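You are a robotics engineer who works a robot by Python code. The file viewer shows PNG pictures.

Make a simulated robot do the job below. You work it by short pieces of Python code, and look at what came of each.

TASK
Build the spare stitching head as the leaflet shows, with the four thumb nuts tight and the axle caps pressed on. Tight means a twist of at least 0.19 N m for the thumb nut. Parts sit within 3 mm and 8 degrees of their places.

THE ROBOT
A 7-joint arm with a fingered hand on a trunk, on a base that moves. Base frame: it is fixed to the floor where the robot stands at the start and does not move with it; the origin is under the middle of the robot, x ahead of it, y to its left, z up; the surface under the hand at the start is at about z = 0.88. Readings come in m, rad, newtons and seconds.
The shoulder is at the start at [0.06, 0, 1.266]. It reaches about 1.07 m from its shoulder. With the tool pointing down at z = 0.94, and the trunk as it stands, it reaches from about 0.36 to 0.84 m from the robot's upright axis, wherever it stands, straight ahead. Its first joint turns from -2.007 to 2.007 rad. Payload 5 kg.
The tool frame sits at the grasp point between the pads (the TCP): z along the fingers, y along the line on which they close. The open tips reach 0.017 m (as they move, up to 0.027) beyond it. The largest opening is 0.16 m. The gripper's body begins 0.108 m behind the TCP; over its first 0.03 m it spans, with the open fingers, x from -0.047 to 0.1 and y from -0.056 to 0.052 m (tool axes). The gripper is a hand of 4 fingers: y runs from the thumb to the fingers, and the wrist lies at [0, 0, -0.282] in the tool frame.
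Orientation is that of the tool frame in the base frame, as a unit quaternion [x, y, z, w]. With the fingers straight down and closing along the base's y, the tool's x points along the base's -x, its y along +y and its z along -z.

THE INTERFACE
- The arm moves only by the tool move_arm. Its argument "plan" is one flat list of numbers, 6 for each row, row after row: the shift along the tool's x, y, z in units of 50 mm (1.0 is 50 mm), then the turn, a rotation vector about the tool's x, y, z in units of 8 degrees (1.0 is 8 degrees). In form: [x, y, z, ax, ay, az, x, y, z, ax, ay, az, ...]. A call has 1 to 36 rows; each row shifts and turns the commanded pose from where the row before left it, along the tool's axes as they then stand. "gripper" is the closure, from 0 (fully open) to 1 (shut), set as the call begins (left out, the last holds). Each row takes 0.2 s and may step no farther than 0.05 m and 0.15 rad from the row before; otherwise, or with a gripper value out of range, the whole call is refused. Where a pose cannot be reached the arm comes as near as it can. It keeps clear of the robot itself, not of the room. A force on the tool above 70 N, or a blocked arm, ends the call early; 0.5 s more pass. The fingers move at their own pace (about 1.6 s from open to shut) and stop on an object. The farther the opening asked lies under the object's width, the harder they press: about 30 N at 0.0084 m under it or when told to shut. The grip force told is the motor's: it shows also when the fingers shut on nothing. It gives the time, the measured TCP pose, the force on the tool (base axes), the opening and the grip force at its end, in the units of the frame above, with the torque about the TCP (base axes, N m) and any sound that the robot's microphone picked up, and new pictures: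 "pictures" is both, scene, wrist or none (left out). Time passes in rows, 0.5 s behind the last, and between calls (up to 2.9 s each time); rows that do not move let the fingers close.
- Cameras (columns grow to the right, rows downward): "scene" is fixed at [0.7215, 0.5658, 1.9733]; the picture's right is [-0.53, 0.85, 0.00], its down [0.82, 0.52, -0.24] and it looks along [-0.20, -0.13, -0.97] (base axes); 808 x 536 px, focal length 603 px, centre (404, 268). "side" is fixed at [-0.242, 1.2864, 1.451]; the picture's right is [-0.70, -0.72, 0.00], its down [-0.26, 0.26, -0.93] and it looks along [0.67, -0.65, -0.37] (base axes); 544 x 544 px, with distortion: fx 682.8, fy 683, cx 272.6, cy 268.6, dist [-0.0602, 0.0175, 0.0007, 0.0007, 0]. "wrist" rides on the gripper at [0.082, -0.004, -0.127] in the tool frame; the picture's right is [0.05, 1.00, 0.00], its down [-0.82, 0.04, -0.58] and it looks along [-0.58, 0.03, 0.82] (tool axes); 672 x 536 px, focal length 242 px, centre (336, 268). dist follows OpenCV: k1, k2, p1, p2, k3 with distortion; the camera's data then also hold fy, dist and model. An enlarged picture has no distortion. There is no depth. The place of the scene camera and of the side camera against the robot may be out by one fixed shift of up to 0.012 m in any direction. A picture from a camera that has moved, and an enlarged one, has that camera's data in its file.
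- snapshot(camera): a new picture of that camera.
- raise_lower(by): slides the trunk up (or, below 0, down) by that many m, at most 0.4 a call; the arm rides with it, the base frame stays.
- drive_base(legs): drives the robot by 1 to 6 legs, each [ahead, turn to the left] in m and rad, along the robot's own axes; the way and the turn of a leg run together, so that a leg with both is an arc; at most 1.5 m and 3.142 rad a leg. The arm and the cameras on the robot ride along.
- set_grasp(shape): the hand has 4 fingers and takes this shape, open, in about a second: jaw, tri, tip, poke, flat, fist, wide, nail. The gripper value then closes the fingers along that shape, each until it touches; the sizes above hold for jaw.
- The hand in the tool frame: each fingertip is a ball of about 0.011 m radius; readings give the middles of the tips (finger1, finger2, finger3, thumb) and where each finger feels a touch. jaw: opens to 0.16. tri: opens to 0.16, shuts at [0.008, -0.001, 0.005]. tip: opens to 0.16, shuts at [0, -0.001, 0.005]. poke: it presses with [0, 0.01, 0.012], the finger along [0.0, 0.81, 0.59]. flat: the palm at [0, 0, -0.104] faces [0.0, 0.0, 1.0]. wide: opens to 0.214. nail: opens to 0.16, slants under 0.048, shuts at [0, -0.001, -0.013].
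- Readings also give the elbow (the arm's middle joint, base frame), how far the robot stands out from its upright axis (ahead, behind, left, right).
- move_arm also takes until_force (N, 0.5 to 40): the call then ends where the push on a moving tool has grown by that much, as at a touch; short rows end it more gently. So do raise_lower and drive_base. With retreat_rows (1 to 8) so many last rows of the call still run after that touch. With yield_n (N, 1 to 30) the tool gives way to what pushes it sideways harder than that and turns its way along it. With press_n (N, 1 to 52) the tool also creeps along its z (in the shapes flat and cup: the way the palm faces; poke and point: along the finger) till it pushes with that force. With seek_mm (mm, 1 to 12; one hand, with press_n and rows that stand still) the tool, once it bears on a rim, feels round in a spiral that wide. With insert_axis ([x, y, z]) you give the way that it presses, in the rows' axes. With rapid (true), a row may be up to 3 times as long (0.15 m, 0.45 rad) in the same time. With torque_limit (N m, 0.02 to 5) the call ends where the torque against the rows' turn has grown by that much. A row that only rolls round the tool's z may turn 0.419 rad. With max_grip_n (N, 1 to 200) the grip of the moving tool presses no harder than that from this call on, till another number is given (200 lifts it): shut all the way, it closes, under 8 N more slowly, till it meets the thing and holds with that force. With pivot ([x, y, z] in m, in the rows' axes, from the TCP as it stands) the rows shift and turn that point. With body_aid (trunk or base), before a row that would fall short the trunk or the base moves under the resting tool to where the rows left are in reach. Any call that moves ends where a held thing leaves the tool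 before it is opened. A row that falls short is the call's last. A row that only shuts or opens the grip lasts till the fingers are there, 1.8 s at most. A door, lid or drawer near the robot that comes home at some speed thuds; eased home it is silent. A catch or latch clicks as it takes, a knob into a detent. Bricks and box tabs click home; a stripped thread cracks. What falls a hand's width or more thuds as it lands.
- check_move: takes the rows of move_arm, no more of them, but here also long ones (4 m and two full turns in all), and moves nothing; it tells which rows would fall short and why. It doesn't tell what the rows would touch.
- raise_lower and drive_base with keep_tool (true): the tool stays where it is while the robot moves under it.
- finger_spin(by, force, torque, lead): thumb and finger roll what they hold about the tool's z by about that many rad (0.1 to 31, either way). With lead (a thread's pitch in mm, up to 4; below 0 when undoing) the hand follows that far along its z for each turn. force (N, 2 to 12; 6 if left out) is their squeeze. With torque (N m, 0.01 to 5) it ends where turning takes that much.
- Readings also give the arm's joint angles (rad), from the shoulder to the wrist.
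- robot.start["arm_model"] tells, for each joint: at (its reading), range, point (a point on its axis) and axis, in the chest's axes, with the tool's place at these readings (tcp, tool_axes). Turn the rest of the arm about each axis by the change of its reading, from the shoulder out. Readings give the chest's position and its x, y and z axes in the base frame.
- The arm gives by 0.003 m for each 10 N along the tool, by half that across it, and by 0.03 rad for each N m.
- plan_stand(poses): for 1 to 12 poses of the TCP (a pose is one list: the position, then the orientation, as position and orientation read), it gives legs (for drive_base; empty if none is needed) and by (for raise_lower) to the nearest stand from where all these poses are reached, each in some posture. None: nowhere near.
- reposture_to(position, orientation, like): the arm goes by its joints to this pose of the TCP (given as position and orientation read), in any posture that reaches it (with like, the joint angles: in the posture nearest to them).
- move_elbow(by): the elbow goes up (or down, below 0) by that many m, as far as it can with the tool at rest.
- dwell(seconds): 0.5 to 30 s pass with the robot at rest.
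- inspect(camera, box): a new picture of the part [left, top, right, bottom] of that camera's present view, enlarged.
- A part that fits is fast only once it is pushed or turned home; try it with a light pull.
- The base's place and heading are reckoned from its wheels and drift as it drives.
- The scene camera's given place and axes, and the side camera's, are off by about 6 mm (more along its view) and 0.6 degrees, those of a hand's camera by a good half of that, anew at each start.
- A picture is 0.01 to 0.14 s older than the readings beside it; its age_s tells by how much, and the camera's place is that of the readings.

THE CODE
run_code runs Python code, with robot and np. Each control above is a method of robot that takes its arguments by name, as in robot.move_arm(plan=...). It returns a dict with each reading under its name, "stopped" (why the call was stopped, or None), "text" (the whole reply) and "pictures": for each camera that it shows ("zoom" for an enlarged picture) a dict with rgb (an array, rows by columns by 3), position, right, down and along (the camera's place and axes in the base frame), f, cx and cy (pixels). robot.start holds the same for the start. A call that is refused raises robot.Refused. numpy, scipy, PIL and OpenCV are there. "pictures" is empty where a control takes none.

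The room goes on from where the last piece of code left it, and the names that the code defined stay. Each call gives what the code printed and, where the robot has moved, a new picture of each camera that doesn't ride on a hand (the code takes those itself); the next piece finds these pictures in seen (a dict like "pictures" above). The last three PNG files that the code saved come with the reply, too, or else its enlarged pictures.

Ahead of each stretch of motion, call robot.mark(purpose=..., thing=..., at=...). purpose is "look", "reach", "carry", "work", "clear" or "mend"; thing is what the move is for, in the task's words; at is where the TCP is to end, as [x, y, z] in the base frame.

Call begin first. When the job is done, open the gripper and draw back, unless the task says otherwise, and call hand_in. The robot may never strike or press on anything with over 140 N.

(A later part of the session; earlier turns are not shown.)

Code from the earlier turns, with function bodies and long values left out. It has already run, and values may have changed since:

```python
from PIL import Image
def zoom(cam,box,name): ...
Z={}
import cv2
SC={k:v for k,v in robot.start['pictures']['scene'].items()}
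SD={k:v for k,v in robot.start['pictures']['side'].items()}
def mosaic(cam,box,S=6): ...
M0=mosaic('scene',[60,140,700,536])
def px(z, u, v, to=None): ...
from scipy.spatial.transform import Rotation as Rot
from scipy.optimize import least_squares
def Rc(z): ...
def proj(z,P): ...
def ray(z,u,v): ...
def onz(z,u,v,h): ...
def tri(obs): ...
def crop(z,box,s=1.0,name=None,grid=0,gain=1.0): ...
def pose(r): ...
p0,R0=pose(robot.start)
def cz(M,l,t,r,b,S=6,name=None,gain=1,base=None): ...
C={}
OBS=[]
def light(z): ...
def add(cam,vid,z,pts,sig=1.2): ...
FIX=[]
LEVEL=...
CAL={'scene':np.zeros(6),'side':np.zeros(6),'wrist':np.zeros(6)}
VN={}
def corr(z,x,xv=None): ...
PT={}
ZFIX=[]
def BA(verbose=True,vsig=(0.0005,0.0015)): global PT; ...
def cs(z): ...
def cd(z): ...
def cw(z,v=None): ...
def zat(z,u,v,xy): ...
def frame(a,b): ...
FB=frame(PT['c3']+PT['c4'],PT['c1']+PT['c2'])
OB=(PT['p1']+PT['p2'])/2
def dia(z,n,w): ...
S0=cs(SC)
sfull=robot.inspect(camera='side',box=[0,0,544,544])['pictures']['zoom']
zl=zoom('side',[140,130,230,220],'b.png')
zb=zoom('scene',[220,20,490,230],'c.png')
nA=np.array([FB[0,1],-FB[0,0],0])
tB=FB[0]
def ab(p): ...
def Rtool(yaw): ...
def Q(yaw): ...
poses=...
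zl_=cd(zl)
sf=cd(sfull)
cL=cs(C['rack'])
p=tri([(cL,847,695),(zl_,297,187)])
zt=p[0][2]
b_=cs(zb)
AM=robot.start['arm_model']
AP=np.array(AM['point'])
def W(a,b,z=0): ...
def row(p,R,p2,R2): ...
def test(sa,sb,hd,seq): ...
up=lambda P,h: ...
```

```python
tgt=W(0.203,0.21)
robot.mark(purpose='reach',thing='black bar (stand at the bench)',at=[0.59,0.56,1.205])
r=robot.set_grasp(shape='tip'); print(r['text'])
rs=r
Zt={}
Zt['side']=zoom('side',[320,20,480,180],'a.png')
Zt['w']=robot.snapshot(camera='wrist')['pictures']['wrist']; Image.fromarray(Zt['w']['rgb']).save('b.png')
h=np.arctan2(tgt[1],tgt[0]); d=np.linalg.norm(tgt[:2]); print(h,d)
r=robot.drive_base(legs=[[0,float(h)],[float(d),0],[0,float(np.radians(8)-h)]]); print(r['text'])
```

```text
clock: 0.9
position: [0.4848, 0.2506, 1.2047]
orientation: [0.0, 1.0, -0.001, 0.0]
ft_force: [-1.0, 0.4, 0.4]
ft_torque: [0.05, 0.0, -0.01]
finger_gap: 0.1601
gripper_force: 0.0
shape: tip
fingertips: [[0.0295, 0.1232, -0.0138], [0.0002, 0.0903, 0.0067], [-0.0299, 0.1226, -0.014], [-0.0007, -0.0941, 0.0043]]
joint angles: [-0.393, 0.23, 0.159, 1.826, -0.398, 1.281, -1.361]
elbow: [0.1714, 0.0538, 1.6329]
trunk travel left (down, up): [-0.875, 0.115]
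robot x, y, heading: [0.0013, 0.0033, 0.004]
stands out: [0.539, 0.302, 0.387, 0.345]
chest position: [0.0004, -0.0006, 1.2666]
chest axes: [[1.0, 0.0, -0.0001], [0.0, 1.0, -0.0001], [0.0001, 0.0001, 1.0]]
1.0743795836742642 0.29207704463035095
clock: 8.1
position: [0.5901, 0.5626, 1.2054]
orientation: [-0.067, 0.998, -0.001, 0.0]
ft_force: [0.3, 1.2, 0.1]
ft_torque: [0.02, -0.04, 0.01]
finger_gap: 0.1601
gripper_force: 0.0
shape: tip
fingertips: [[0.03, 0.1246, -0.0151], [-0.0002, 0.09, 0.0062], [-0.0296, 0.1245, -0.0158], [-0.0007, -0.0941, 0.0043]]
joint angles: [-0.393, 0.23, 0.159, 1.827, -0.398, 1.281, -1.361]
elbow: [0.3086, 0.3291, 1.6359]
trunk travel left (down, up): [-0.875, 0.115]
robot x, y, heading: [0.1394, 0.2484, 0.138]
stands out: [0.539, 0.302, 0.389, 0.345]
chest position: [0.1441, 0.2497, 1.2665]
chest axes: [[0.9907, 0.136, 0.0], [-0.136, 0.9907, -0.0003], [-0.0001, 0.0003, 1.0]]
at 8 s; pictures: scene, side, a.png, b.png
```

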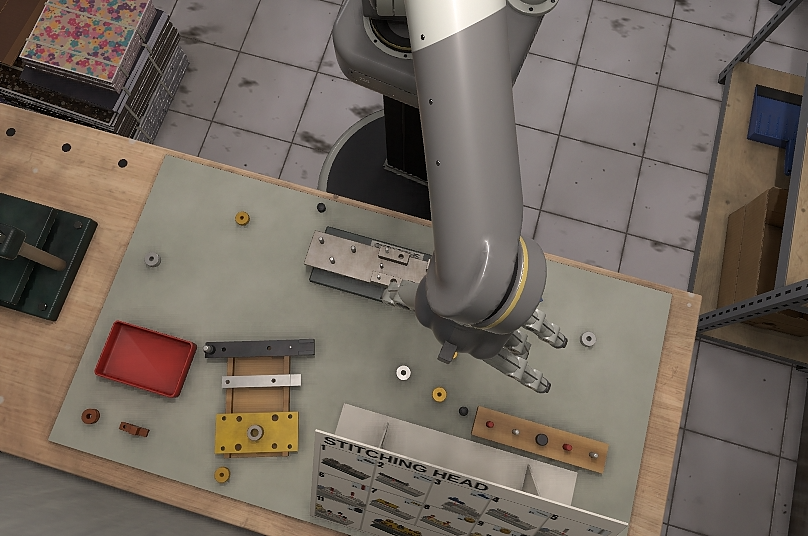

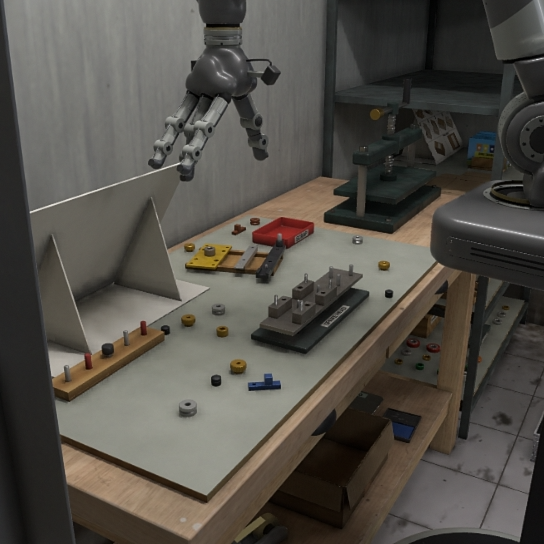

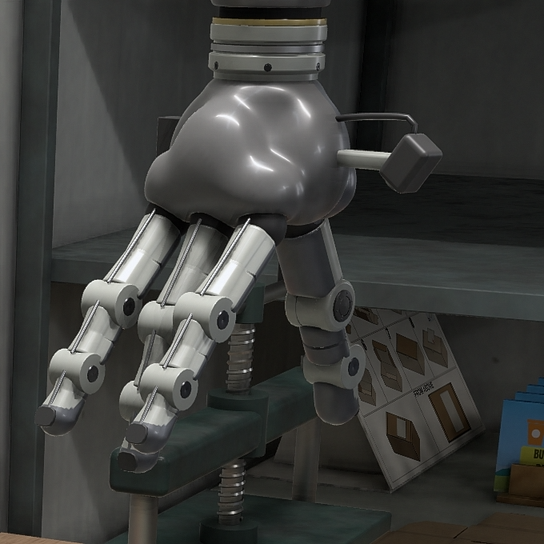

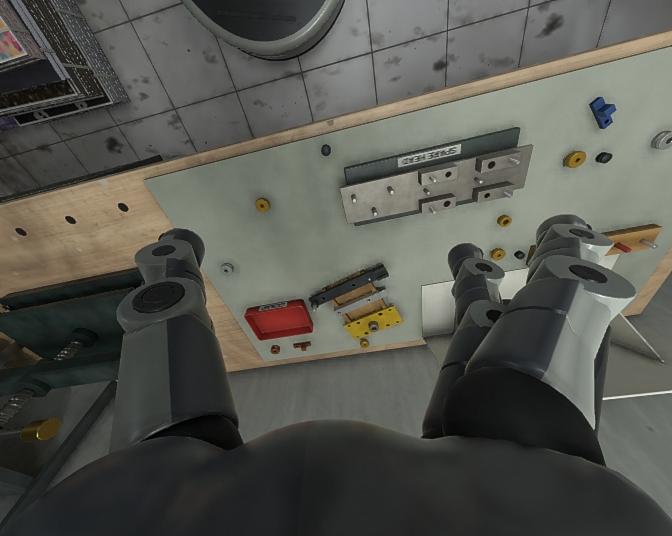

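```python
from scipy import ndimage as ndi
LAST=r
def wz(P,half,cam='wrist',ref=None,name=None):
    # enlarged picture about world point P, half = half-width in m
    ref=ref if ref is not None else (WREF if cam=='wrist' else (cs(SC) if cam=='scene' else cd(SD)))
    Wd,Hd={'wrist':(672,536),'scene':(808,536),'side':(544,544)}[cam]
    u,v=proj(ref,P); dep=(np.asarray(P)-ref['position'])@ref['along']
    if dep<=0: return None
    hw=max(half/dep*ref['f'],Wd/12); hh=hw*Hd/Wd
    if not(0<u<Wd and 0<v<Hd): return None
    l=int(np.clip(u-hw,0,Wd-2*hw));t=int(np.clip(v-hh,0,Hd-2*hh))
    z=robot.inspect(camera=cam,box=[l,t,min(Wd,int(l+2*hw)),min(Hd,int(t+2*hh))])['pictures']['zoom']
    if name: Image.fromarray(z['rgb']).save(name)
    return z
def wsnap(name=None):
    global WREF,WRAW
    WRAW=robot.snapshot(camera='wrist')['pictures']['wrist']; WREF=cw(WRAW)
    if name: Image.fromarray(WRAW['rgb']).save(name)
    return WRAW
def circ(c,r,n=72,ax=None):
    a=np.linspace(0,2*np.pi,n,endpoint=False)
    e1,e2=(np.array([1.,0,0]),np.array([0,1.,0])) if ax is None else ax
    return c+r*(np.cos(a)[:,None]*e1+np.sin(a)[:,None]*e2)
def grads(rgb,s=1.0):
    im=np.sqrt(rgb.astype(np.float32)+4)
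    return [ndi.gaussian_filter(im,(s,s,0),order=(0,1,0)),ndi.gaussian_filter(im,(s,s,0),order=(1,0,0))]
def samp(G,uv,nrm):
    # edge strength across nrm at continuous coords uv
    sh=uv.shape[:-1];X=(uv[...,0]-0.5).astype(np.float32).reshape(-1,uv.shape[-2]);Y=(uv[...,1]-0.5).astype(np.float32).reshape(-1,uv.shape[-2])
    gx=cv2.remap(G[0],X,Y,cv2.INTER_LINEAR).reshape(sh+(3,));gy=cv2.remap(G[1],X,Y,cv2.INTER_LINEAR).reshape(sh+(3,))
    return np.linalg.norm(gx*nrm[...,0:1]+gy*nrm[...,1:2],axis=-1)
def findcirc(z,c,r,S=20,scales=(0.92,0.96,1,1.04,1.08)):
    uv=proj(z,circ(c,r));c2=proj(z,c);t=np.roll(uv,-1,0)-np.roll(uv,1,0);n=np.stack([t[:,1],-t[:,0]],1);n/=np.linalg.norm(n,axis=1)[:,None]
    G=grads(z['rgb'],1.2)
    def sc(D,s): return np.sqrt(samp(G,(c2+(uv-c2)*s)[None]+D[:,None],n[None])+1e-6).mean(1)
    g=np.arange(-S,S+1,1.0);D=np.stack(np.meshgrid(g,g),-1).reshape(-1,2)
    best=max(((v.max(),s,D[v.argmax()]) for s in scales for v in [sc(D,s)]),key=lambda x:x[0])
    g=np.arange(-1.2,1.21,0.2);D=np.stack(np.meshgrid(g,g),-1).reshape(-1,2)+best[2]
    best=max(((v.max(),s,D[v.argmax()]) for s in best[1]+np.arange(-.03,.031,.01) for v in [sc(D,s)]),key=lambda x:x[0])
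    return c2+best[2],best[0],best[1],c2+(uv-c2)*best[1]+best[2]
def tile(z,c2,pts,label,half=None,out=110):
    half=half or max(20,1.7*np.abs(pts-c2).max());s=out/(2*half)
    M=np.array([[s,0,-(c2[0]-half)*s+0.5*s-0.5],[0,s,-(c2[1]-half)*s+0.5*s-0.5]])
    im=cv2.warpAffine(z['rgb'],M,(out,out),flags=cv2.INTER_CUBIC); im=(255*(im/255.)**0.7).astype(np.uint8)
    for p in (pts[::4]-(c2-half))*s: cv2.circle(im,(int(p[0]*16-8),int(p[1]*16-8)),8,(0,255,0),-1,cv2.LINE_AA,4)
    cv2.putText(im,label,(2,11),0,0.4,(255,255,0),1);return im
def sheet(ts,name,n=8):
    n=min(n,len(ts)); ts=ts+[np.zeros_like(ts[0])]*((-len(ts))%n)
    Image.fromarray(np.vstack([np.hstack(ts[i:i+n]) for i in range(0,len(ts),n)])).save(name)
RAD=dict(h_nr=4.65,h_fl=4.65,h_fr=5.65,h_nl=5.65,bh1=3.75,bh2=3.75,gh1=3.8,gh2=3.8,y1=3.8,y4=3.8,y5=3.8,y8=3.8,y2=4.9,y7=4.9,y3=5.87,y6=5.87,boss=6.95,N1=3.8,N2=3.8,N3=3.8,N4=3.8,R1=4.7,R2=4.7,R3=4.7,ring=5.8,bl=3.25)
def look(names,Smm=5,name='a.png'):
    wsnap();out={};ts=[]
    for n in names:
        z=wz(PT[n],0.005)
        if z is None: continue
        zc=cw(z);dep=(PT[n]-zc['position'])@zc['along']
        c2,s,k,pts=findcirc(zc,PT[n],RAD[n]/1000,S=int(min(45,Smm/1000/dep*z['f'])))
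        out[n]=(light(z),c2,s,k,c2-proj(zc,PT[n]));ts.append(tile(z,c2,pts,n))
        print(n,'off px',out[n][4].round(1),'score %.2f scale %.2f'%(s,k),end=' | ')
    if ts: sheet(ts,name)
    return out
o1=look(list(RAD),Smm=8); wsnap('b.png');
```

```text
h_nr off px [-25.2  42.2] score 1.28 scale 0.99 | h_fl off px [-28.4  38.4] score 1.54 scale 1.00 | h_fr off px [-24.8  35.6] score 1.36 scale 0.99 | h_nl off px [-29.6  42.2] score 1.08 scale 0.95 | bh1 off px [-17.8  14. ] score 1.43 scale 0.92 | bh2 off px [-19.   16.4] score 1.44 scale 0.92 | gh1 off px [-22.4   3. ] score 0.52 scale 1.11 | gh2 off px [ 7.6 24.4] score 0.47 scale 1.05 | y1 off px [-15.2 -17.8] score 0.81 scale 0.89 | y4 off px [-19.6  14.2] score 1.64 scale 0.95 | y5 off px [-18.2  11. ] score 1.48 scale 0.91 | y8 off px [-19.6  13.6] score 1.63 scale 0.95 | y2 off px [ -5.2 -18.8] score 0.56 scale 0.93 | y7 off px [-19.6  13.2] score 1.63 scale 0.94 | y3 off px [-19.8  14. ] score 1.55 scale 0.97 | y6 off px [-19.   11.8] score 1.57 scale 0.97 | boss off px [-19.   12.2] score 1.30 scale 0.91 | N1 off px [-18.    9.6] score 1.31 scale 0.89 | N2 off px [-25.4  23. ] score 1.21 scale 0.95 | N3 off px [-33.   36.2] score 0.86 scale 0.89 | N4 off px [-11.2  26.4] score 1.31 scale 0.89 | R1 off px [-13.6  15. ] score 1.35 scale 0.90 | R2 off px [-23.2  22.6] score 1.40 scale 1.01 | R3 off px [-36.2  36.2] score 0.39 scale 0.97 | ring off px [-26.   28.6] score 1.05 scale 0.99 | bl off px [-22.6  33.2] score 0.55 scale 0.92 |
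at 8 s; pictures: a.png, b.png
```

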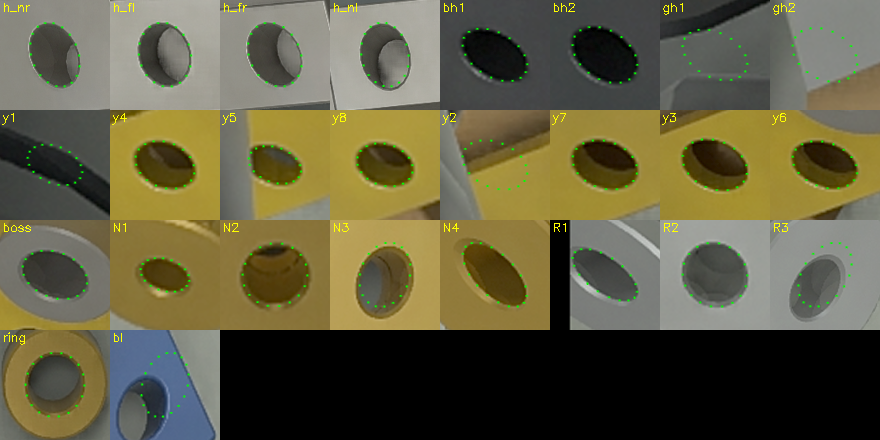

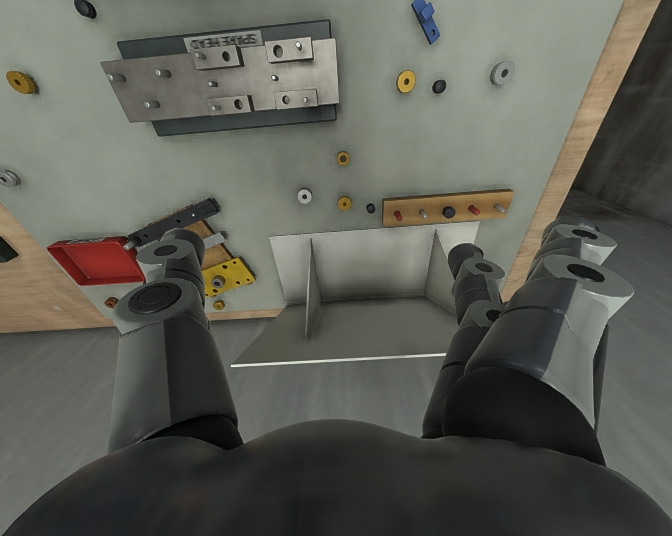

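```python
EP={0:np.zeros(3)}   # epoch -> (dx,dy,dyaw) into the present reading frame; present epoch has none
VEP={0:0}; CUR=1; EC=np.array([0.6,0.4,0])
def Ef(e,P): return (P-EC)@Rot.from_euler('z',e[2]).as_matrix().T+EC+[e[0],e[1],0]
def Ecam(e,z):
    Rz=Rot.from_euler('z',e[2]).as_matrix();d=dict(z);d.update(position=Ef(e,np.array(z['position'])),right=Rz@z['right'],down=Rz@z['down'],along=Rz@z['along']);return d
def cs(z): return Ecam(EP[0],corr(z,CAL['scene']))
def cd(z): return Ecam(EP[0],corr(z,CAL['side']))
def BA(verbose=True,vsig=(0.0005,0.0015)):
    cnt={}
    for o in OBS: cnt.setdefault(o[3],set()).add((o[0],o[1]))
    names=[n for n in cnt if len(cnt[n])>=2]
    obs=[o for o in OBS if o[3] in names]
    ix={n:i for i,n in enumerate(names)}
    P0=np.array([PT[n] if n in PT else tri([(o[2],o[4],o[5]) for o in obs if o[3]==n])[0] for n in names])
    vids=sorted({o[1] for o in obs if o[0]=='wrist'}); cams=['scene','side','wrist']
    allo=[(o[0],o[1],o[2],o[4],o[5],o[6]) for o in obs+FIX]
    Rs=np.array([Rc(o[2]) for o in allo]); Os=np.array([o[2]['position'] for o in allo]); K=np.array([[o[2]['f'],o[2]['cx'],o[2]['cy']] for o in allo]); UV=np.array([[o[3],o[4]] for o in allo],float); SG=np.array([o[5] for o in allo])
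    ci=np.array([cams.index(o[0]) for o in allo]); vi=np.array([vids.index(o[1])+1 if o[0]=='wrist' else 0 for o in allo]); pi=np.array([ix[o[3]] for o in obs]); PF=np.array([o[3] for o in FIX]).reshape(-1,3)
    old=np.array([(o[0]!='wrist' or o[1]==0) for o in obs]+[o[1]!=0 for o in FIX])
    nv=len(vids)
    def un(x): return x[:18].reshape(3,6),x[18:21],x[21:21+6*nv].reshape(nv,6),x[21+6*nv:].reshape(-1,3)
    def rep(x):
        c,e,v,P=un(x); X=c[ci]+np.vstack([np.zeros(6),v])[vi]
        Pw=np.vstack([P[pi],PF]); Pw[old]=(Pw[old]-EC-[e[0],e[1],0])@Rot.from_euler('z',e[2]).as_matrix()+EC
        q=np.einsum('nij,nj->ni',Rs,Pw-Os)-X[:,:3]; q=Rot.from_rotvec(X[:,3:]).apply(q)
        return q[:,:2]/q[:,2:]*K[:,:1]+K[:,1:]-UV
    def res(x):
        c,e,v,P=un(x); r=[(rep(x)/SG[:,None]).ravel()]
        r+=[c[0]/([.008]*3+[.007]*3),c[1]/([.008]*3+[.007]*3),c[2]/([.0025]*3+[.005]*3),e/[.02,.02,.03],(v/([vsig[0]]*3+[vsig[1]]*3)).ravel()]
        for g in LEVEL:
            zz=np.array([P[ix[n],2] for n in g if n in ix])
            if len(zz)>1: r.append((zz-zz.mean())/0.0002)
        for n,zv,s in ZFIX: r.append([(P[ix[n],2]-zv)/s])
        return np.concatenate(r)
    x0=np.concatenate([np.concatenate([CAL[c] for c in cams]),EP[0],np.concatenate([VN.get(v,np.zeros(6)) for v in vids]),P0.ravel()])
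    s=least_squares(res,x0,loss='soft_l1',f_scale=2.0,x_scale=0.001)
    c,e_,v,P=un(s.x); EP[0]=e_
    for i,k in enumerate(cams): CAL[k]=c[i]
    for i,k in enumerate(vids): VN[k]=v[i]
    PT.update({n:P[ix[n]] for n in names})
    e=rep(s.x); cov=np.linalg.inv(s.jac.T@s.jac); sd=np.sqrt(np.diag(cov))
    global FB,OB,nA,tB
    FB=frame(PT['c3']+PT['c4'],PT['c1']+PT['c2']); OB=(PT['p1']+PT['p2'])/2; OB[2]=PT['c1'][2]; nA=-FB[1]; tB=FB[0]
    if verbose:
        print('wrist',(CAL['wrist']*1000).round(2),'sd',(sd[12:18]*1000).round(1),'E',(e_*1000).round(1))
        for k in vids[-4:]: print('view',k,(VN[k]*1000).round(2))
        print('rms %.2f'%np.sqrt((e**2).mean()),'pt sd',(sd[21+6*nv:21+6*nv+3]*1000).round(2),'OB',OB,'head %.2f'%np.degrees(np.arctan2(FB[0,1],FB[0,0])))
        print('out:',[(o[0],o[1],o[3],list(ee.round(1))) for o,ee in zip(obs,e) if np.linalg.norm(ee)>2.5*o[6]])
def addlook(o,vid,names,sig=1.0):
    for n in names: OBS.append(('wrist',vid,o[n][0],n,o[n][1][0],o[n][1][1],sig))
addlook(o1,1,['h_nr','h_fl','h_fr','bh1','bh2','y4','y8','y7','y3','y6','R2','ring','N2'])
BA()
o1=look(list(RAD),Smm=2)
```

```text
wrist [ 3.73  0.21  0.59  2.36 -9.19 -2.78] sd [1.4 1.1 1.2 1.7 2.5 3. ] E [ 7.1 -5.7 -5.4]
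view 0 [ 0.12  0.05 -0.03  0.42 -0.8  -0.37]
view 1 [ 0.   -0.04  0.05 -0.21  0.16  0.13]
rms 0.65 pt sd [1.84 2.48 1.77] OB [0.5156 0.4374 0.9352] head 105.28
out: [('wrist', 0, 'K2', [np.float64(2.5), np.float64(1.8)])]
h_nr off px [0.4 1.2] score 1.33 scale 1.01 | h_fl off px [0.2 0.6] score 1.53 scale 1.02 | h_fr off px [0.2 0.4] score 1.37 scale 1.01 | h_nl off px [0.4 0.4] score 1.53 scale 1.02 | bh1 off px [0.4 0.2] score 1.42 scale 0.92 | bh2 off px [0.2 0.2] score 1.43 scale 0.93 | gh1 off px [-6.2  6.2] score 0.35 scale 0.89 | gh2 off px [ 2.6 -6.2] score 0.40 scale 0.89 | y1 off px [-6.2  1. ] score 0.29 scale 1.11 | y4 off px [0.2 0.2] score 1.63 scale 0.96 | y5 off px [0.8 0.2] score 1.47 scale 0.92 | y8 off px [0.4 0.4] score 1.59 scale 0.96 | y2 off px [ 1.8 -0.4] score 0.46 scale 0.89 | y7 off px [0.  0.6] score 1.62 scale 0.95 | y3 off px [0.  0.4] score 1.56 scale 0.98 | y6 off px [0.  0.4] score 1.55 scale 0.98 | boss off px [ 0.6 -0.4] score 1.27 scale 0.92 | N1 off px [ 1.  -0.6] score 1.28 scale 0.89 | N2 off px [0.4 0.2] score 1.23 scale 0.96 | N3 off px [0.6 0. ] score 1.33 scale 1.03 | N4 off px [4.4 1.8] score 1.32 scale 0.89 | R1 off px [3.4 1. ] score 1.34 scale 0.90 | R2 off px [0.4 0.4] score 1.41 scale 1.02 | R3 off px [-1.8  1.6] score 1.10 scale 0.94 | ring off px [0.4 0.4] score 1.07 scale 1.00 | bl off px [0.2 0.6] score 1.13 scale 1.02 |
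at 8 s; pictures: a.png
```

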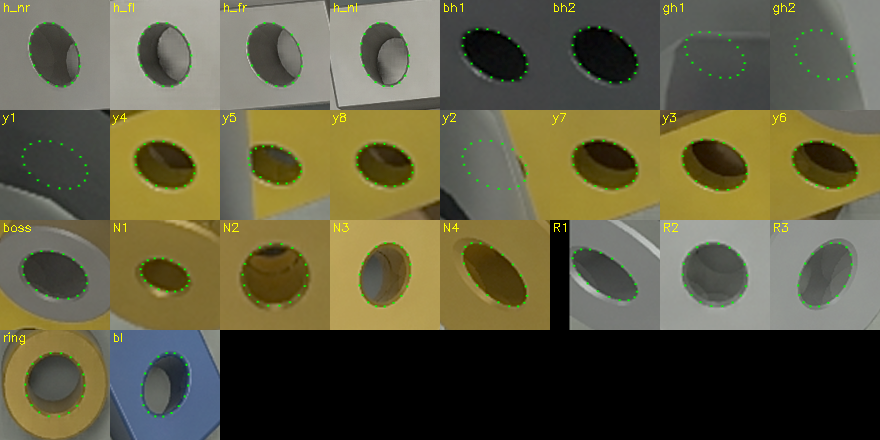

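```python
addlook(o1,1,['h_nl','N3','bl','boss'])
def yawof(R): return np.degrees(np.arctan2(R[1,1],R[0,1]))
CMD=[*pose(LAST)]
def brief(r):
    p,R=pose(r)
    s='t %.1f pos %s yaw %.2f tilt %s F %s T %s gap %.4f grip %.1f'%(r['clock'],p,yawof(R),(R[:2,2]*1000).round(0),r['ft_force'],r['ft_torque'],r['finger_gap'],r['gripper_force'])
    s+=' | read-cmd mm %s'%((p-CMD[0])*1000).round(1)
    known=('clock','position','orientation','ft_force','ft_torque','finger_gap','gripper_force','shape','fingertips','joint angles','elbow','trunk travel','robot x','stands out','chest')
    ex=[l for l in r['text'].split('\n') if not l.startswith(known)]
    print(s,'\n  tips',r['fingertips'][1],r['fingertips'][3],'q',r['joint angles'],'chest z',r['chest position'][2],ex)
def path(wps,vmax=0.2,wmax=0.65,acc=0.35,blend=0.025,start=None):
    # wps: list of (pos,yaw); rounded corners, smooth speed; returns poses at 0.2 s
    p,R=start or CMD
    X=[np.r_[p,np.radians(yawof(R))]]
    for P,y in wps:
        y=np.radians(y); y=X[-1][3]+(y-X[-1][3]+np.pi)%(2*np.pi)-np.pi; X.append(np.r_[P,y])
    X=np.array(X);w=np.array([1,1,1,vmax/wmax]);L=np.linalg.norm(np.diff(X,axis=0)*w,axis=1)
    pts=[X[0]]
    for i in range(1,len(X)-1):
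        a=X[i]+(X[i-1]-X[i])*min(0.5,blend/max(L[i-1],1e-9));b=X[i]+(X[i+1]-X[i])*min(0.5,blend*2/max(L[i],1e-9)) if L[i]>L[i-1] else X[i]+(X[i+1]-X[i])*min(0.5,blend/max(L[i],1e-9))
        if L[i-1]>L[i]: a=X[i]+(X[i-1]-X[i])*min(0.5,2*blend/L[i-1])
        pts+=[(1-t)**2*a+2*t*(1-t)*X[i]+t*t*b for t in np.linspace(0,1,15)]
    pts=np.array(pts+[X[-1]]);s=np.r_[0,np.cumsum(np.linalg.norm(np.diff(pts,axis=0)*w,axis=1))];S=s[-1]
    v=min(vmax,np.sqrt(S*acc));Tt=S/max(v,1e-9)+v/acc;n=max(1,int(np.ceil(Tt/0.2)));ta=v/acc
    t=np.linspace(0,Tt,n+1)[1:]
    ss=np.where(t<ta,0.5*acc*t*t,np.where(t>Tt-ta,S-0.5*acc*(Tt-t)**2,0.5*acc*ta*ta+v*(t-ta)))
    Y=np.array([np.interp(ss,s,pts[:,k]) for k in range(4)]).T
    tilt=Rot.from_matrix(R@Rtool(yawof(R)).T).as_rotvec()
    return [(y[:3],Rot.from_rotvec(tilt*(1-si/max(S,1e-9))).as_matrix()@Rtool(np.degrees(y[3]))) for y,si in zip(Y,ss)]
def rows_of(ps,start=None):
    p,R=start or CMD;out=[]
    for p2,R2 in ps: out+=row(p,R,p2,R2);p,R=p2,R2
    return [float(x) for x in out]
def G(gap): return float(np.clip(1-gap/0.16,0,1))
def handsph(gap):
    h=gap/2+0.011;S=[]
    for sg in(1,-1):
        for t in np.linspace(0,1,5): S.append((0,sg*((1-t)*h+t*0.045+0.012*np.sin(np.pi*t)),0.005-0.11*t,0.011+0.006*min(1,t*4)))
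    for x in(-.03,.03):
        for t in np.linspace(0,1,6): S.append((x,0.1245-0.08*t,-0.0155-0.09*t,0.011+0.006*min(1,t*4)))
    S+=[(0,0,-0.135,0.057),(0,0,-0.19,0.04),(0,0,-0.23,0.045),(0,0,-0.28,0.06),(0.085,0,-0.13,0.022),(-0.062,0,-0.14,0.015)]
    return np.array(S)
LC=Ef(EP[0],np.array([0.7915,0.4833,1.1556]));LA,LB=LC@nA,LC@tB
def seg2(P,a,b):
    a=np.array(a);b=np.array(b);t=np.clip((P-a)@(b-a)/((b-a)@(b-a)),0,1);return np.linalg.norm(P-a-t[:,None]*(b-a),axis=1)
def clear(ps,gap):
    S=handsph(gap);best=9
    for p,R in ps:
        P=p+S[:,:3]@R.T;a=P@nA;b=P@tB;az=np.c_[a,P[:,2]]
        d=np.hypot(seg2(az,[LA,1.1556],[LA+0.11,0.897]),np.maximum(0,np.maximum(LB-b,b-LB-0.417)))
        for gb in(LB+0.079,LB+0.331): d=np.minimum(d,np.hypot(np.where(a>LA-0.025+(P[:,2]-0.897)*0.33,np.maximum(0,P[:,2]-1.08),seg2(az,[LA-0.025,0.897],[LA+0.035,1.08])),b-gb))
        best=min(best,(d-S[:,3]).min())
    return best
def run(ps,hold=0,**kw):
    global LAST
    plan=rows_of(ps)+[0.0]*6*hold
    r=robot.move_arm(plan=plan,**kw);LAST=r
    if ps: CMD[0],CMD[1]=ps[-1][0].copy(),ps[-1][1].copy()
    brief(r)
    if r['stopped'] or 'press_n' in kw: print('STOPPED:',r['stopped']);CMD[0]=pose(r)[0]
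    return r
def chk(ps,gap):
    print('rows',len(ps),'leaflet clearance %.3f'%clear(ps,gap),robot.check_move(plan=rows_of(ps))['text'].split('\n')[0])
Fk=frame(PT['bh1'],PT['bh2']);Ok=(PT['bh1']+PT['bh2'])/2
gk=Ok+Fk[0]*0.019;yk=np.degrees(np.arctan2(Fk[0,1],Fk[0,0]))-90
print(gk,yk,'boss in bar frame',Fk@(PT['boss']-gk))
s=cd(C['srack']);print('floor',zat(s,700,425,onz(cs(C['rack']),272,405,0.897)))
hov=np.r_[gk[:2],0.965]
ps=path([(W(0.735,0.17,1.07),55),(hov,yk)],blend=0.06);chk(ps,0.1)
```

```text
[0.7605 0.2868 0.9136] 33.027867082375465 boss in bar frame [ 0.0025 -0.1424  0.0127]
floor 0.894281413473965
rows 17 leaflet clearance 0.056 every row is in reach
at 8 s; pictures: scene, side
```

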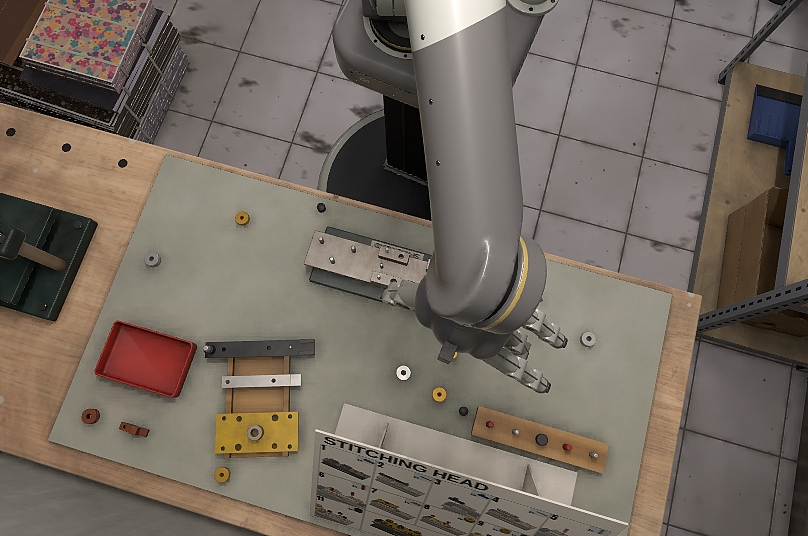

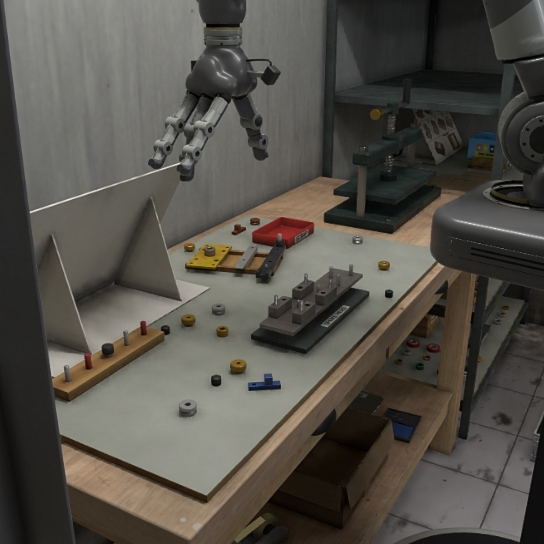

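```python
robot.mark(purpose='reach',thing='black bar',at=[float(gk[0]),float(gk[1]),0.916])
r=run(ps,gripper=G(0.040))
o2=look(['bh1','bh2','gh1','gh2','y1','y2','y3','y4','y5','y6','y7','y8','boss','R1','N4','N1'],Smm=5); wsnap('b.png')
p,R=pose(r);print('cam in tool',R.T@(WRAW['position']-p),(Rc(WRAW)@R).round(4))
```

```text
t 11.9 pos [0.7622 0.2878 0.9627] yaw 33.28 tilt [-4.  5.] F [0.5, 0.5, 0.4] T [0.03, 0.02, -0.06] gap 0.0411 grip 0.0 | read-cmd mm [ 1.7  1.  -2.3] 
  tips [0.0003, 0.0299, 0.0061] [-0.0002, -0.033, 0.004] q [-0.019, 0.731, -0.134, 1.751, -0.056, 0.785, -0.845] chest z 1.2665 ["joints allow a turn about the tool's z of: [5.061, -2.793]"]
bh1 off px [-4.  18.8] score 1.00 scale 0.91 | bh2 off px [-6.4 34.6] score 0.76 scale 0.99 | gh1 off px [ 7.  -0.8] score 0.55 scale 0.89 | gh2 off px [-18.8  37.2] score 0.99 scale 0.95 | y1 off px [-18.   16.8] score 1.08 scale 0.94 | y2 off px [-21.4  22.4] score 1.08 scale 0.94 | y3 off px [-30.2  37.4] score 1.06 scale 0.96 | y4 off px [-35.2  44.6] score 1.19 scale 0.94 | y5 off px [-24.2  17.2] score 1.15 scale 0.96 | y6 off px [-27.2  21.4] score 1.27 scale 0.96 | y7 off px [-38.   35.2] score 1.24 scale 0.93 | y8 off px [-45.2  43.4] score 1.12 scale 0.94 | boss off px [-33.2  26.6] score 1.04 scale 0.89 | R1 off px [-23.6 -18.8] score 0.16 scale 1.08 | N4 off px [34.4 26.2] score 1.01 scale 1.00 | N1 off px [31.4  8.2] score 0.18 scale 1.08 | cam in tool [ 0.0815 -0.0047 -0.1263] [[ 0.0507  0.9987  0.0021]
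 [-0.8143  0.0425 -0.5789]
 [-0.5783  0.0277  0.8154]]
at 12 s; pictures: scene, side, a.png, b.png
```

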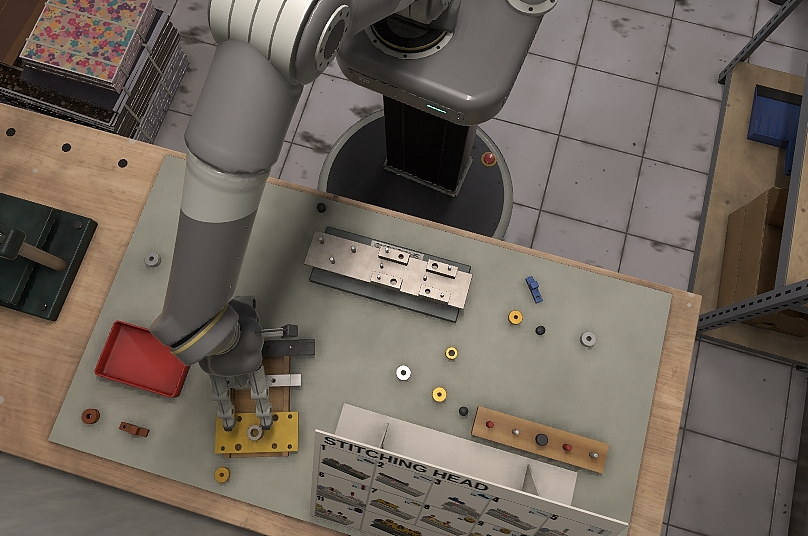

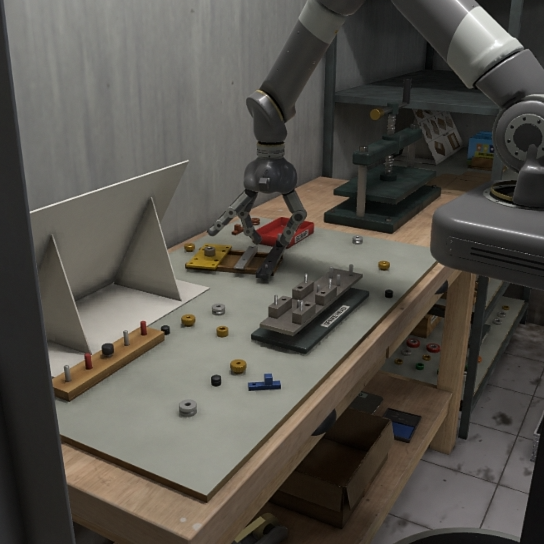

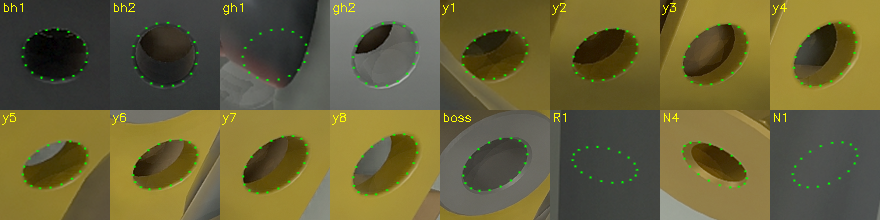

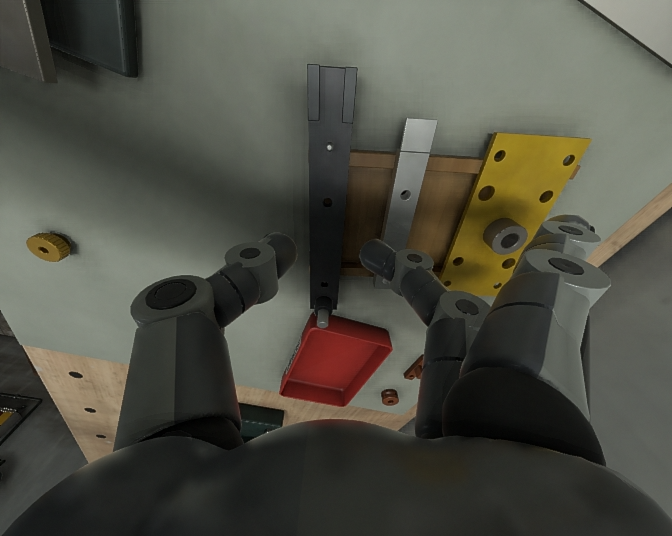

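```python
VEP[2]=1
addlook(o2,2,['bh1','gh2','y1','y2','y3','y4','y5','y6','y7','y8','boss'],1.5)
BA()
wsnap();WREF=cw(WRAW,2)
def look(names,Smm=5,name='a.png',vid=None,pts_=None):
    global WREF
    wsnap();WREF=cw(WRAW,vid);out={};ts=[]
    for n in names:
        P=PT[n] if pts_ is None or n not in pts_ else pts_[n]
        z=wz(P,0.005+RAD[n]/1000)
        if z is None: continue
        zc=cw(z,vid);dep=(P-zc['position'])@zc['along']
        c2,s,k,pts=findcirc(zc,P,RAD[n]/1000,S=int(min(60,Smm/1000/dep*z['f'])))
        out[n]=(light(z),c2,s,k,c2-proj(zc,P));ts.append(tile(z,c2,pts,n))
        print(n,out[n][4].round(1),'s%.2f k%.2f'%(s,k),end=' | ')
    print()
    if ts and name: sheet(ts,name)
    return out
o2=look(['bh1','bh2','gh2','y1','y4','y5','y8','N4'],Smm=2,vid=2)
p,R=pose(LAST)
zt=wz(p+R@[0,0,0.005],0.05,name='b.png')
zc=cw(zt,2);T2=p+np.array(LAST['fingertips'])@R.T
im=zt['rgb'].copy()
def ball(im,zc,c,rad=0.011,col=(0,255,0)):
    d=c-zc['position'];D=np.linalg.norm(d);d/=D;e1=np.cross(d,[1,0,0.3]);e1/=np.linalg.norm(e1);e2=np.cross(d,e1)
    for q in proj(zc,circ(c-d*rad*rad/D,rad*np.sqrt(1-(rad/D)**2),36,(e1,e2))): cv2.circle(im,(int(q[0]),int(q[1])),1,col,-1)
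for c in T2[[1,3]]: ball(im,zc,c)
Image.fromarray((255*(im/255.)**0.7).astype(np.uint8)).save('b.png')
zs=wz(p,0.06,'side');im=zs['rgb'].copy()
for c in T2: ball(im,cd(zs),c)
Image.fromarray((255*(im/255.)**0.7).astype(np.uint8)).save('c.png')
```

```text
wrist [ 2.48 -0.39 -0.6   2.08 -7.78 -4.  ] sd [0.8 0.9 1.  1.5 2.  2.5] E [ 5.7 -9.  -5.8]
view 0 [ 0.21  0.21  0.01  0.79 -1.16 -0.33]
view 1 [-0.21 -0.05  0.07 -0.24  0.61  0.31]
view 2 [ 0.09 -0.17 -0.1  -0.34 -0.07 -0.32]
rms 0.70 pt sd [0.79 0.88 1.09] OB [0.5145 0.4343 0.9326] head 105.18
out: [('wrist', 0, 'K2', [np.float64(2.4), np.float64(1.8)])]
bh1 [0.4 0.4] s0.96 k0.95 | bh2 [-0.4 -0.2] s0.76 k1.03 | gh2 [-0.4  0.6] s0.98 k0.98 | y1 [ 0.2 -0.6] s1.13 k0.97 | y4 [ 0.  -0.2] s1.20 k0.99 | y5 [ 0.  -0.2] s1.16 k0.99 | y8 [0.2 0. ] s1.12 k0.99 | N4 [5.4 0. ] s1.30 k0.89 |
at 12 s; pictures: a.png, b.png, c.png
```

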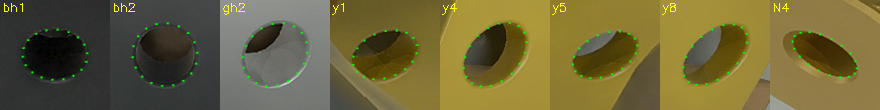

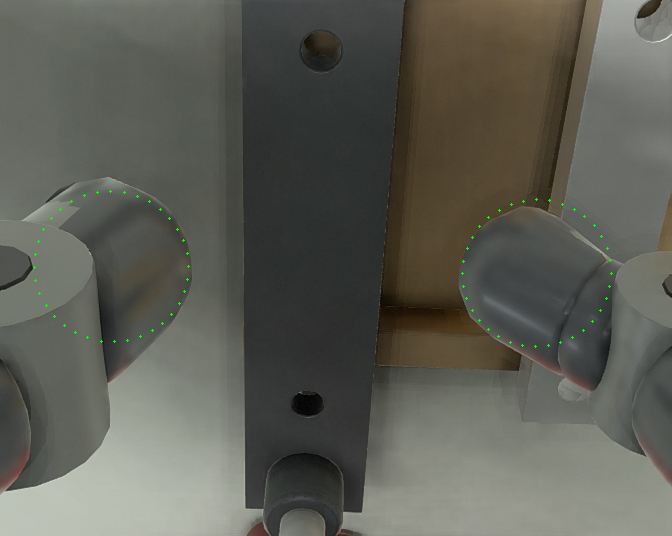

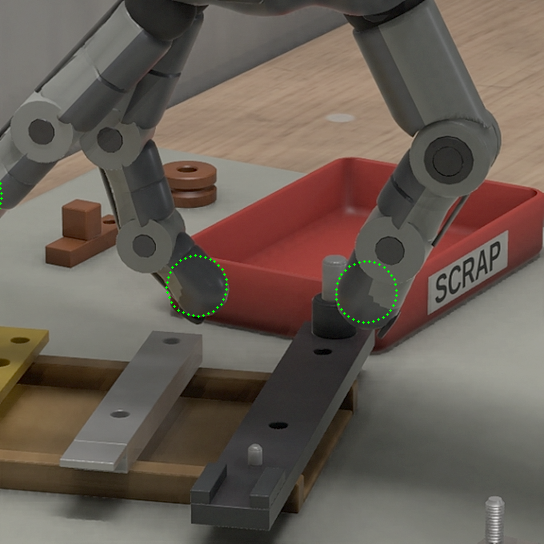

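```python
zs=wz(p+[0,0,-0.005],0.02,'side');zc=cd(zs);zc=crop(zc,[0,130,544,430],2,gain=1.5);im=zc['rgb'].copy()
for c in T2[[1,3]]: ball(im,zc,c)
for dz in [0.016,0.02,0.024]:
    q=proj(zc,np.array([p+R@[0,y,dz] for y in(-0.055,0.055)])).astype(int);cv2.line(im,tuple(q[0]),tuple(q[1]),(255,255,0),1)
Image.fromarray(im).save('a.png')
Fk=frame(PT['bh1'],PT['bh2']);Ok=(PT['bh1']+PT['bh2'])/2
gk=Ok+Fk[0]*0.019;print(gk,gk-p, PT['bl'])
```

```text
[0.7613 0.2818 0.9108] [-0.0009 -0.006  -0.0519] [0.4184 0.6636 0.8988]
at 12 s; pictures: a.png
```

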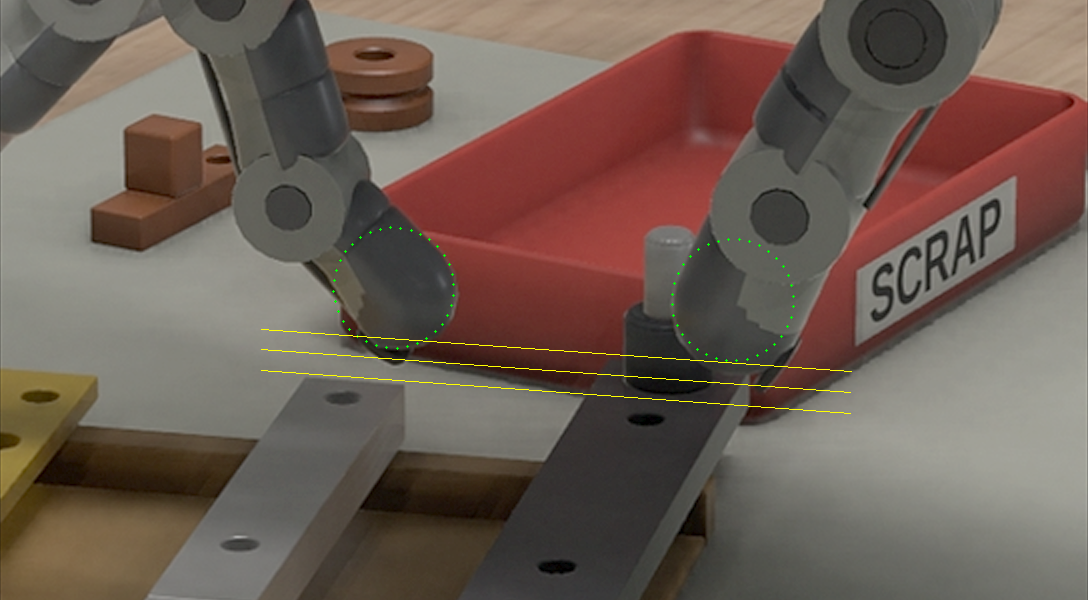

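```python
CT=[]
def camstat():
    p,R=pose(LAST);CT.append((R.T@(WRAW['position']-p),Rc(WRAW)@R))
CT.append((R0.T@(robot.start['pictures']['wrist']['position']-p0),Rc(robot.start['pictures']['wrist'])@R0));camstat()
yk=np.degrees(np.arctan2(Fk[0,1],Fk[0,0]))-90
def tcp_for(c,yaw,z): return np.r_[(c+Rtool(yaw)[:,1]*0.0014)[:2],z]
g=tcp_for(gk,yk,0.9128)
CMD[0]=pose(LAST)[0]
ps=path([(np.r_[g[:2],0.94],yk),(g,yk)],vmax=0.05,blend=0.01)
r=run(ps,until_force=3)
zs=wz(pose(r)[0]+[0,0,-0.005],0.03,'side',name='a.png')
wsnap();camstat();zt=wz(gk,0.04,name='b.png')
```

```text
t 14.6 pos [0.762  0.2822 0.9169] yaw 33.28 tilt [-3.  4.] F [-1.5, 0.2, 1.3] T [-0.02, -0.05, 0.03] gap 0.0404 grip 0.0 | read-cmd mm [-0.4 -0.4  4.1] 
  tips [0.0003, 0.0299, 0.0061] [-0.0002, -0.033, 0.004] q [0.007, 0.813, -0.115, 1.742, -0.024, 0.693, -0.836] chest z 1.2665 ['touch: [-, [0.0002, 0.0478, 0.0025], -, -]', "joints allow a turn about the tool's z of: [4.887, -2.793]", "stopped in row 6: the force on the tool changed by as much as was asked; the commanded pose now lies on the row's line, as far along as the tool got"]
STOPPED: stopped in row 6: the force on the tool changed by as much as was asked; the commanded pose now lies on the row's line, as far along as the tool got
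at 15 s; pictures: scene, side, a.png, b.png
```

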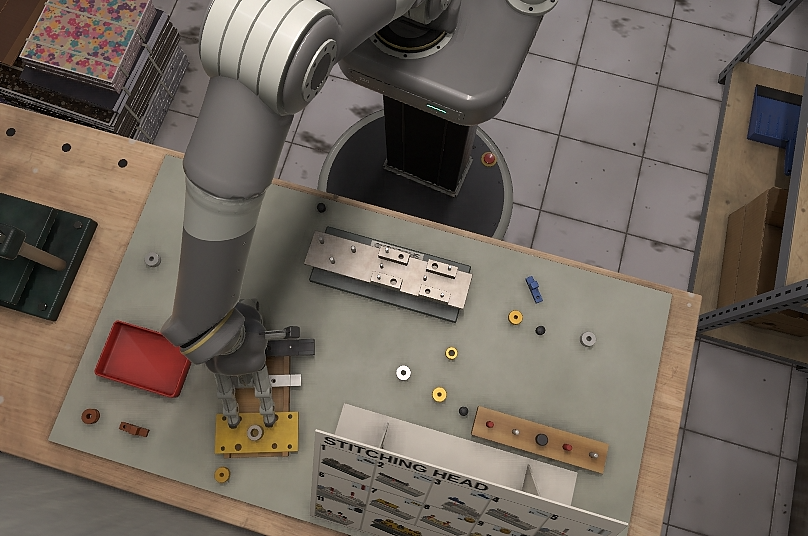

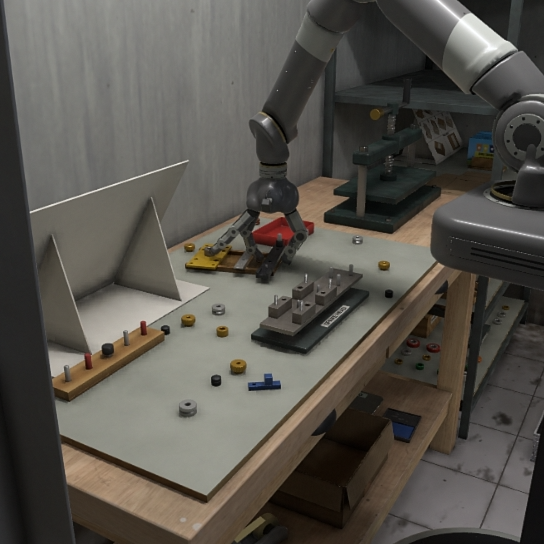

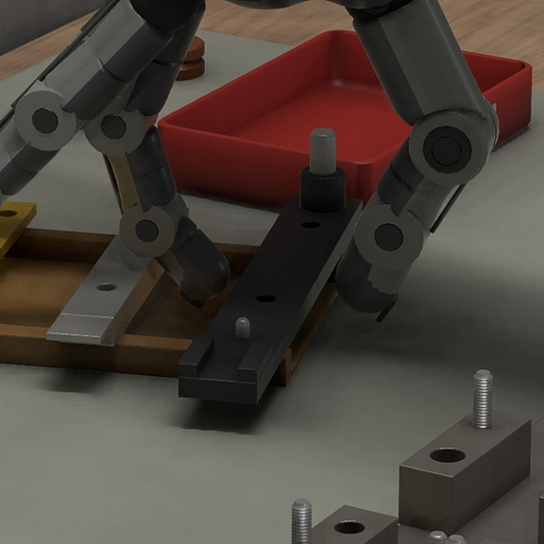

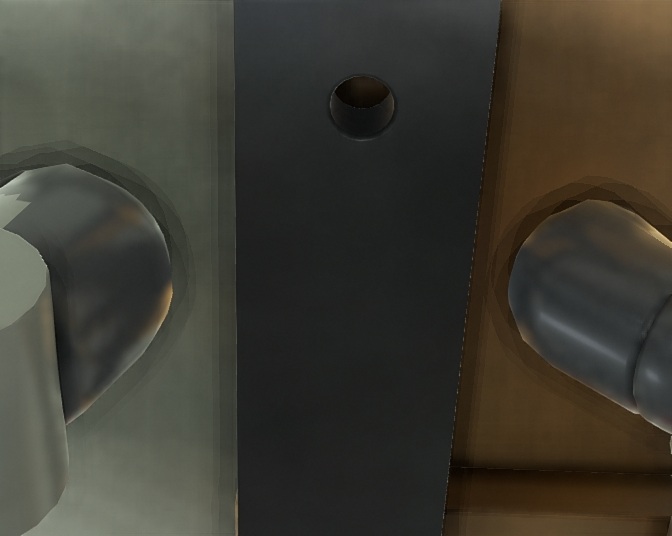

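```python
o3=look(['bh1','bh2','gh2','y1','y4','y5','y8','y3','y7'],Smm=2,name=None)
p,R=pose(LAST)
def onplane(z,u,v,P,n):
    o,d=ray(z,u,v);return o+d*((P-o)@n)/(d@n)
zs=wz(p+[0,0,-0.003],0.02,'side');zs2=crop(cd(zs),[20,110,520,430],2.2,'a.png',gain=1.8)
zf=wz(PT['gh1']*0.3+PT['bh2']*0.7+[0,0,-0.015],0.06,name='b.png')
c_=crop(cd(C['srack']),[640,330,1000,660],3,'c.png',gain=1.3)
```

```text
bh1 [11.8 -1.2] s0.95 k0.93 | bh2 [13.8  0.6] s0.80 k0.97 | gh2 [17.2 -1.8] s0.90 k0.97 | y1 [  6. -10.] s0.66 k0.89 | y4 [14.8 -3.6] s1.15 k0.98 | y5 [12.2 11.2] s0.16 k0.91 | y8 [14.8 -3.8] s1.07 k0.98 | y3 [14.6 -2.8] s0.90 k1.00 | y7 [14.2 -2.8] s1.07 k0.98 |
at 15 s; pictures: a.png, b.png, c.png
```

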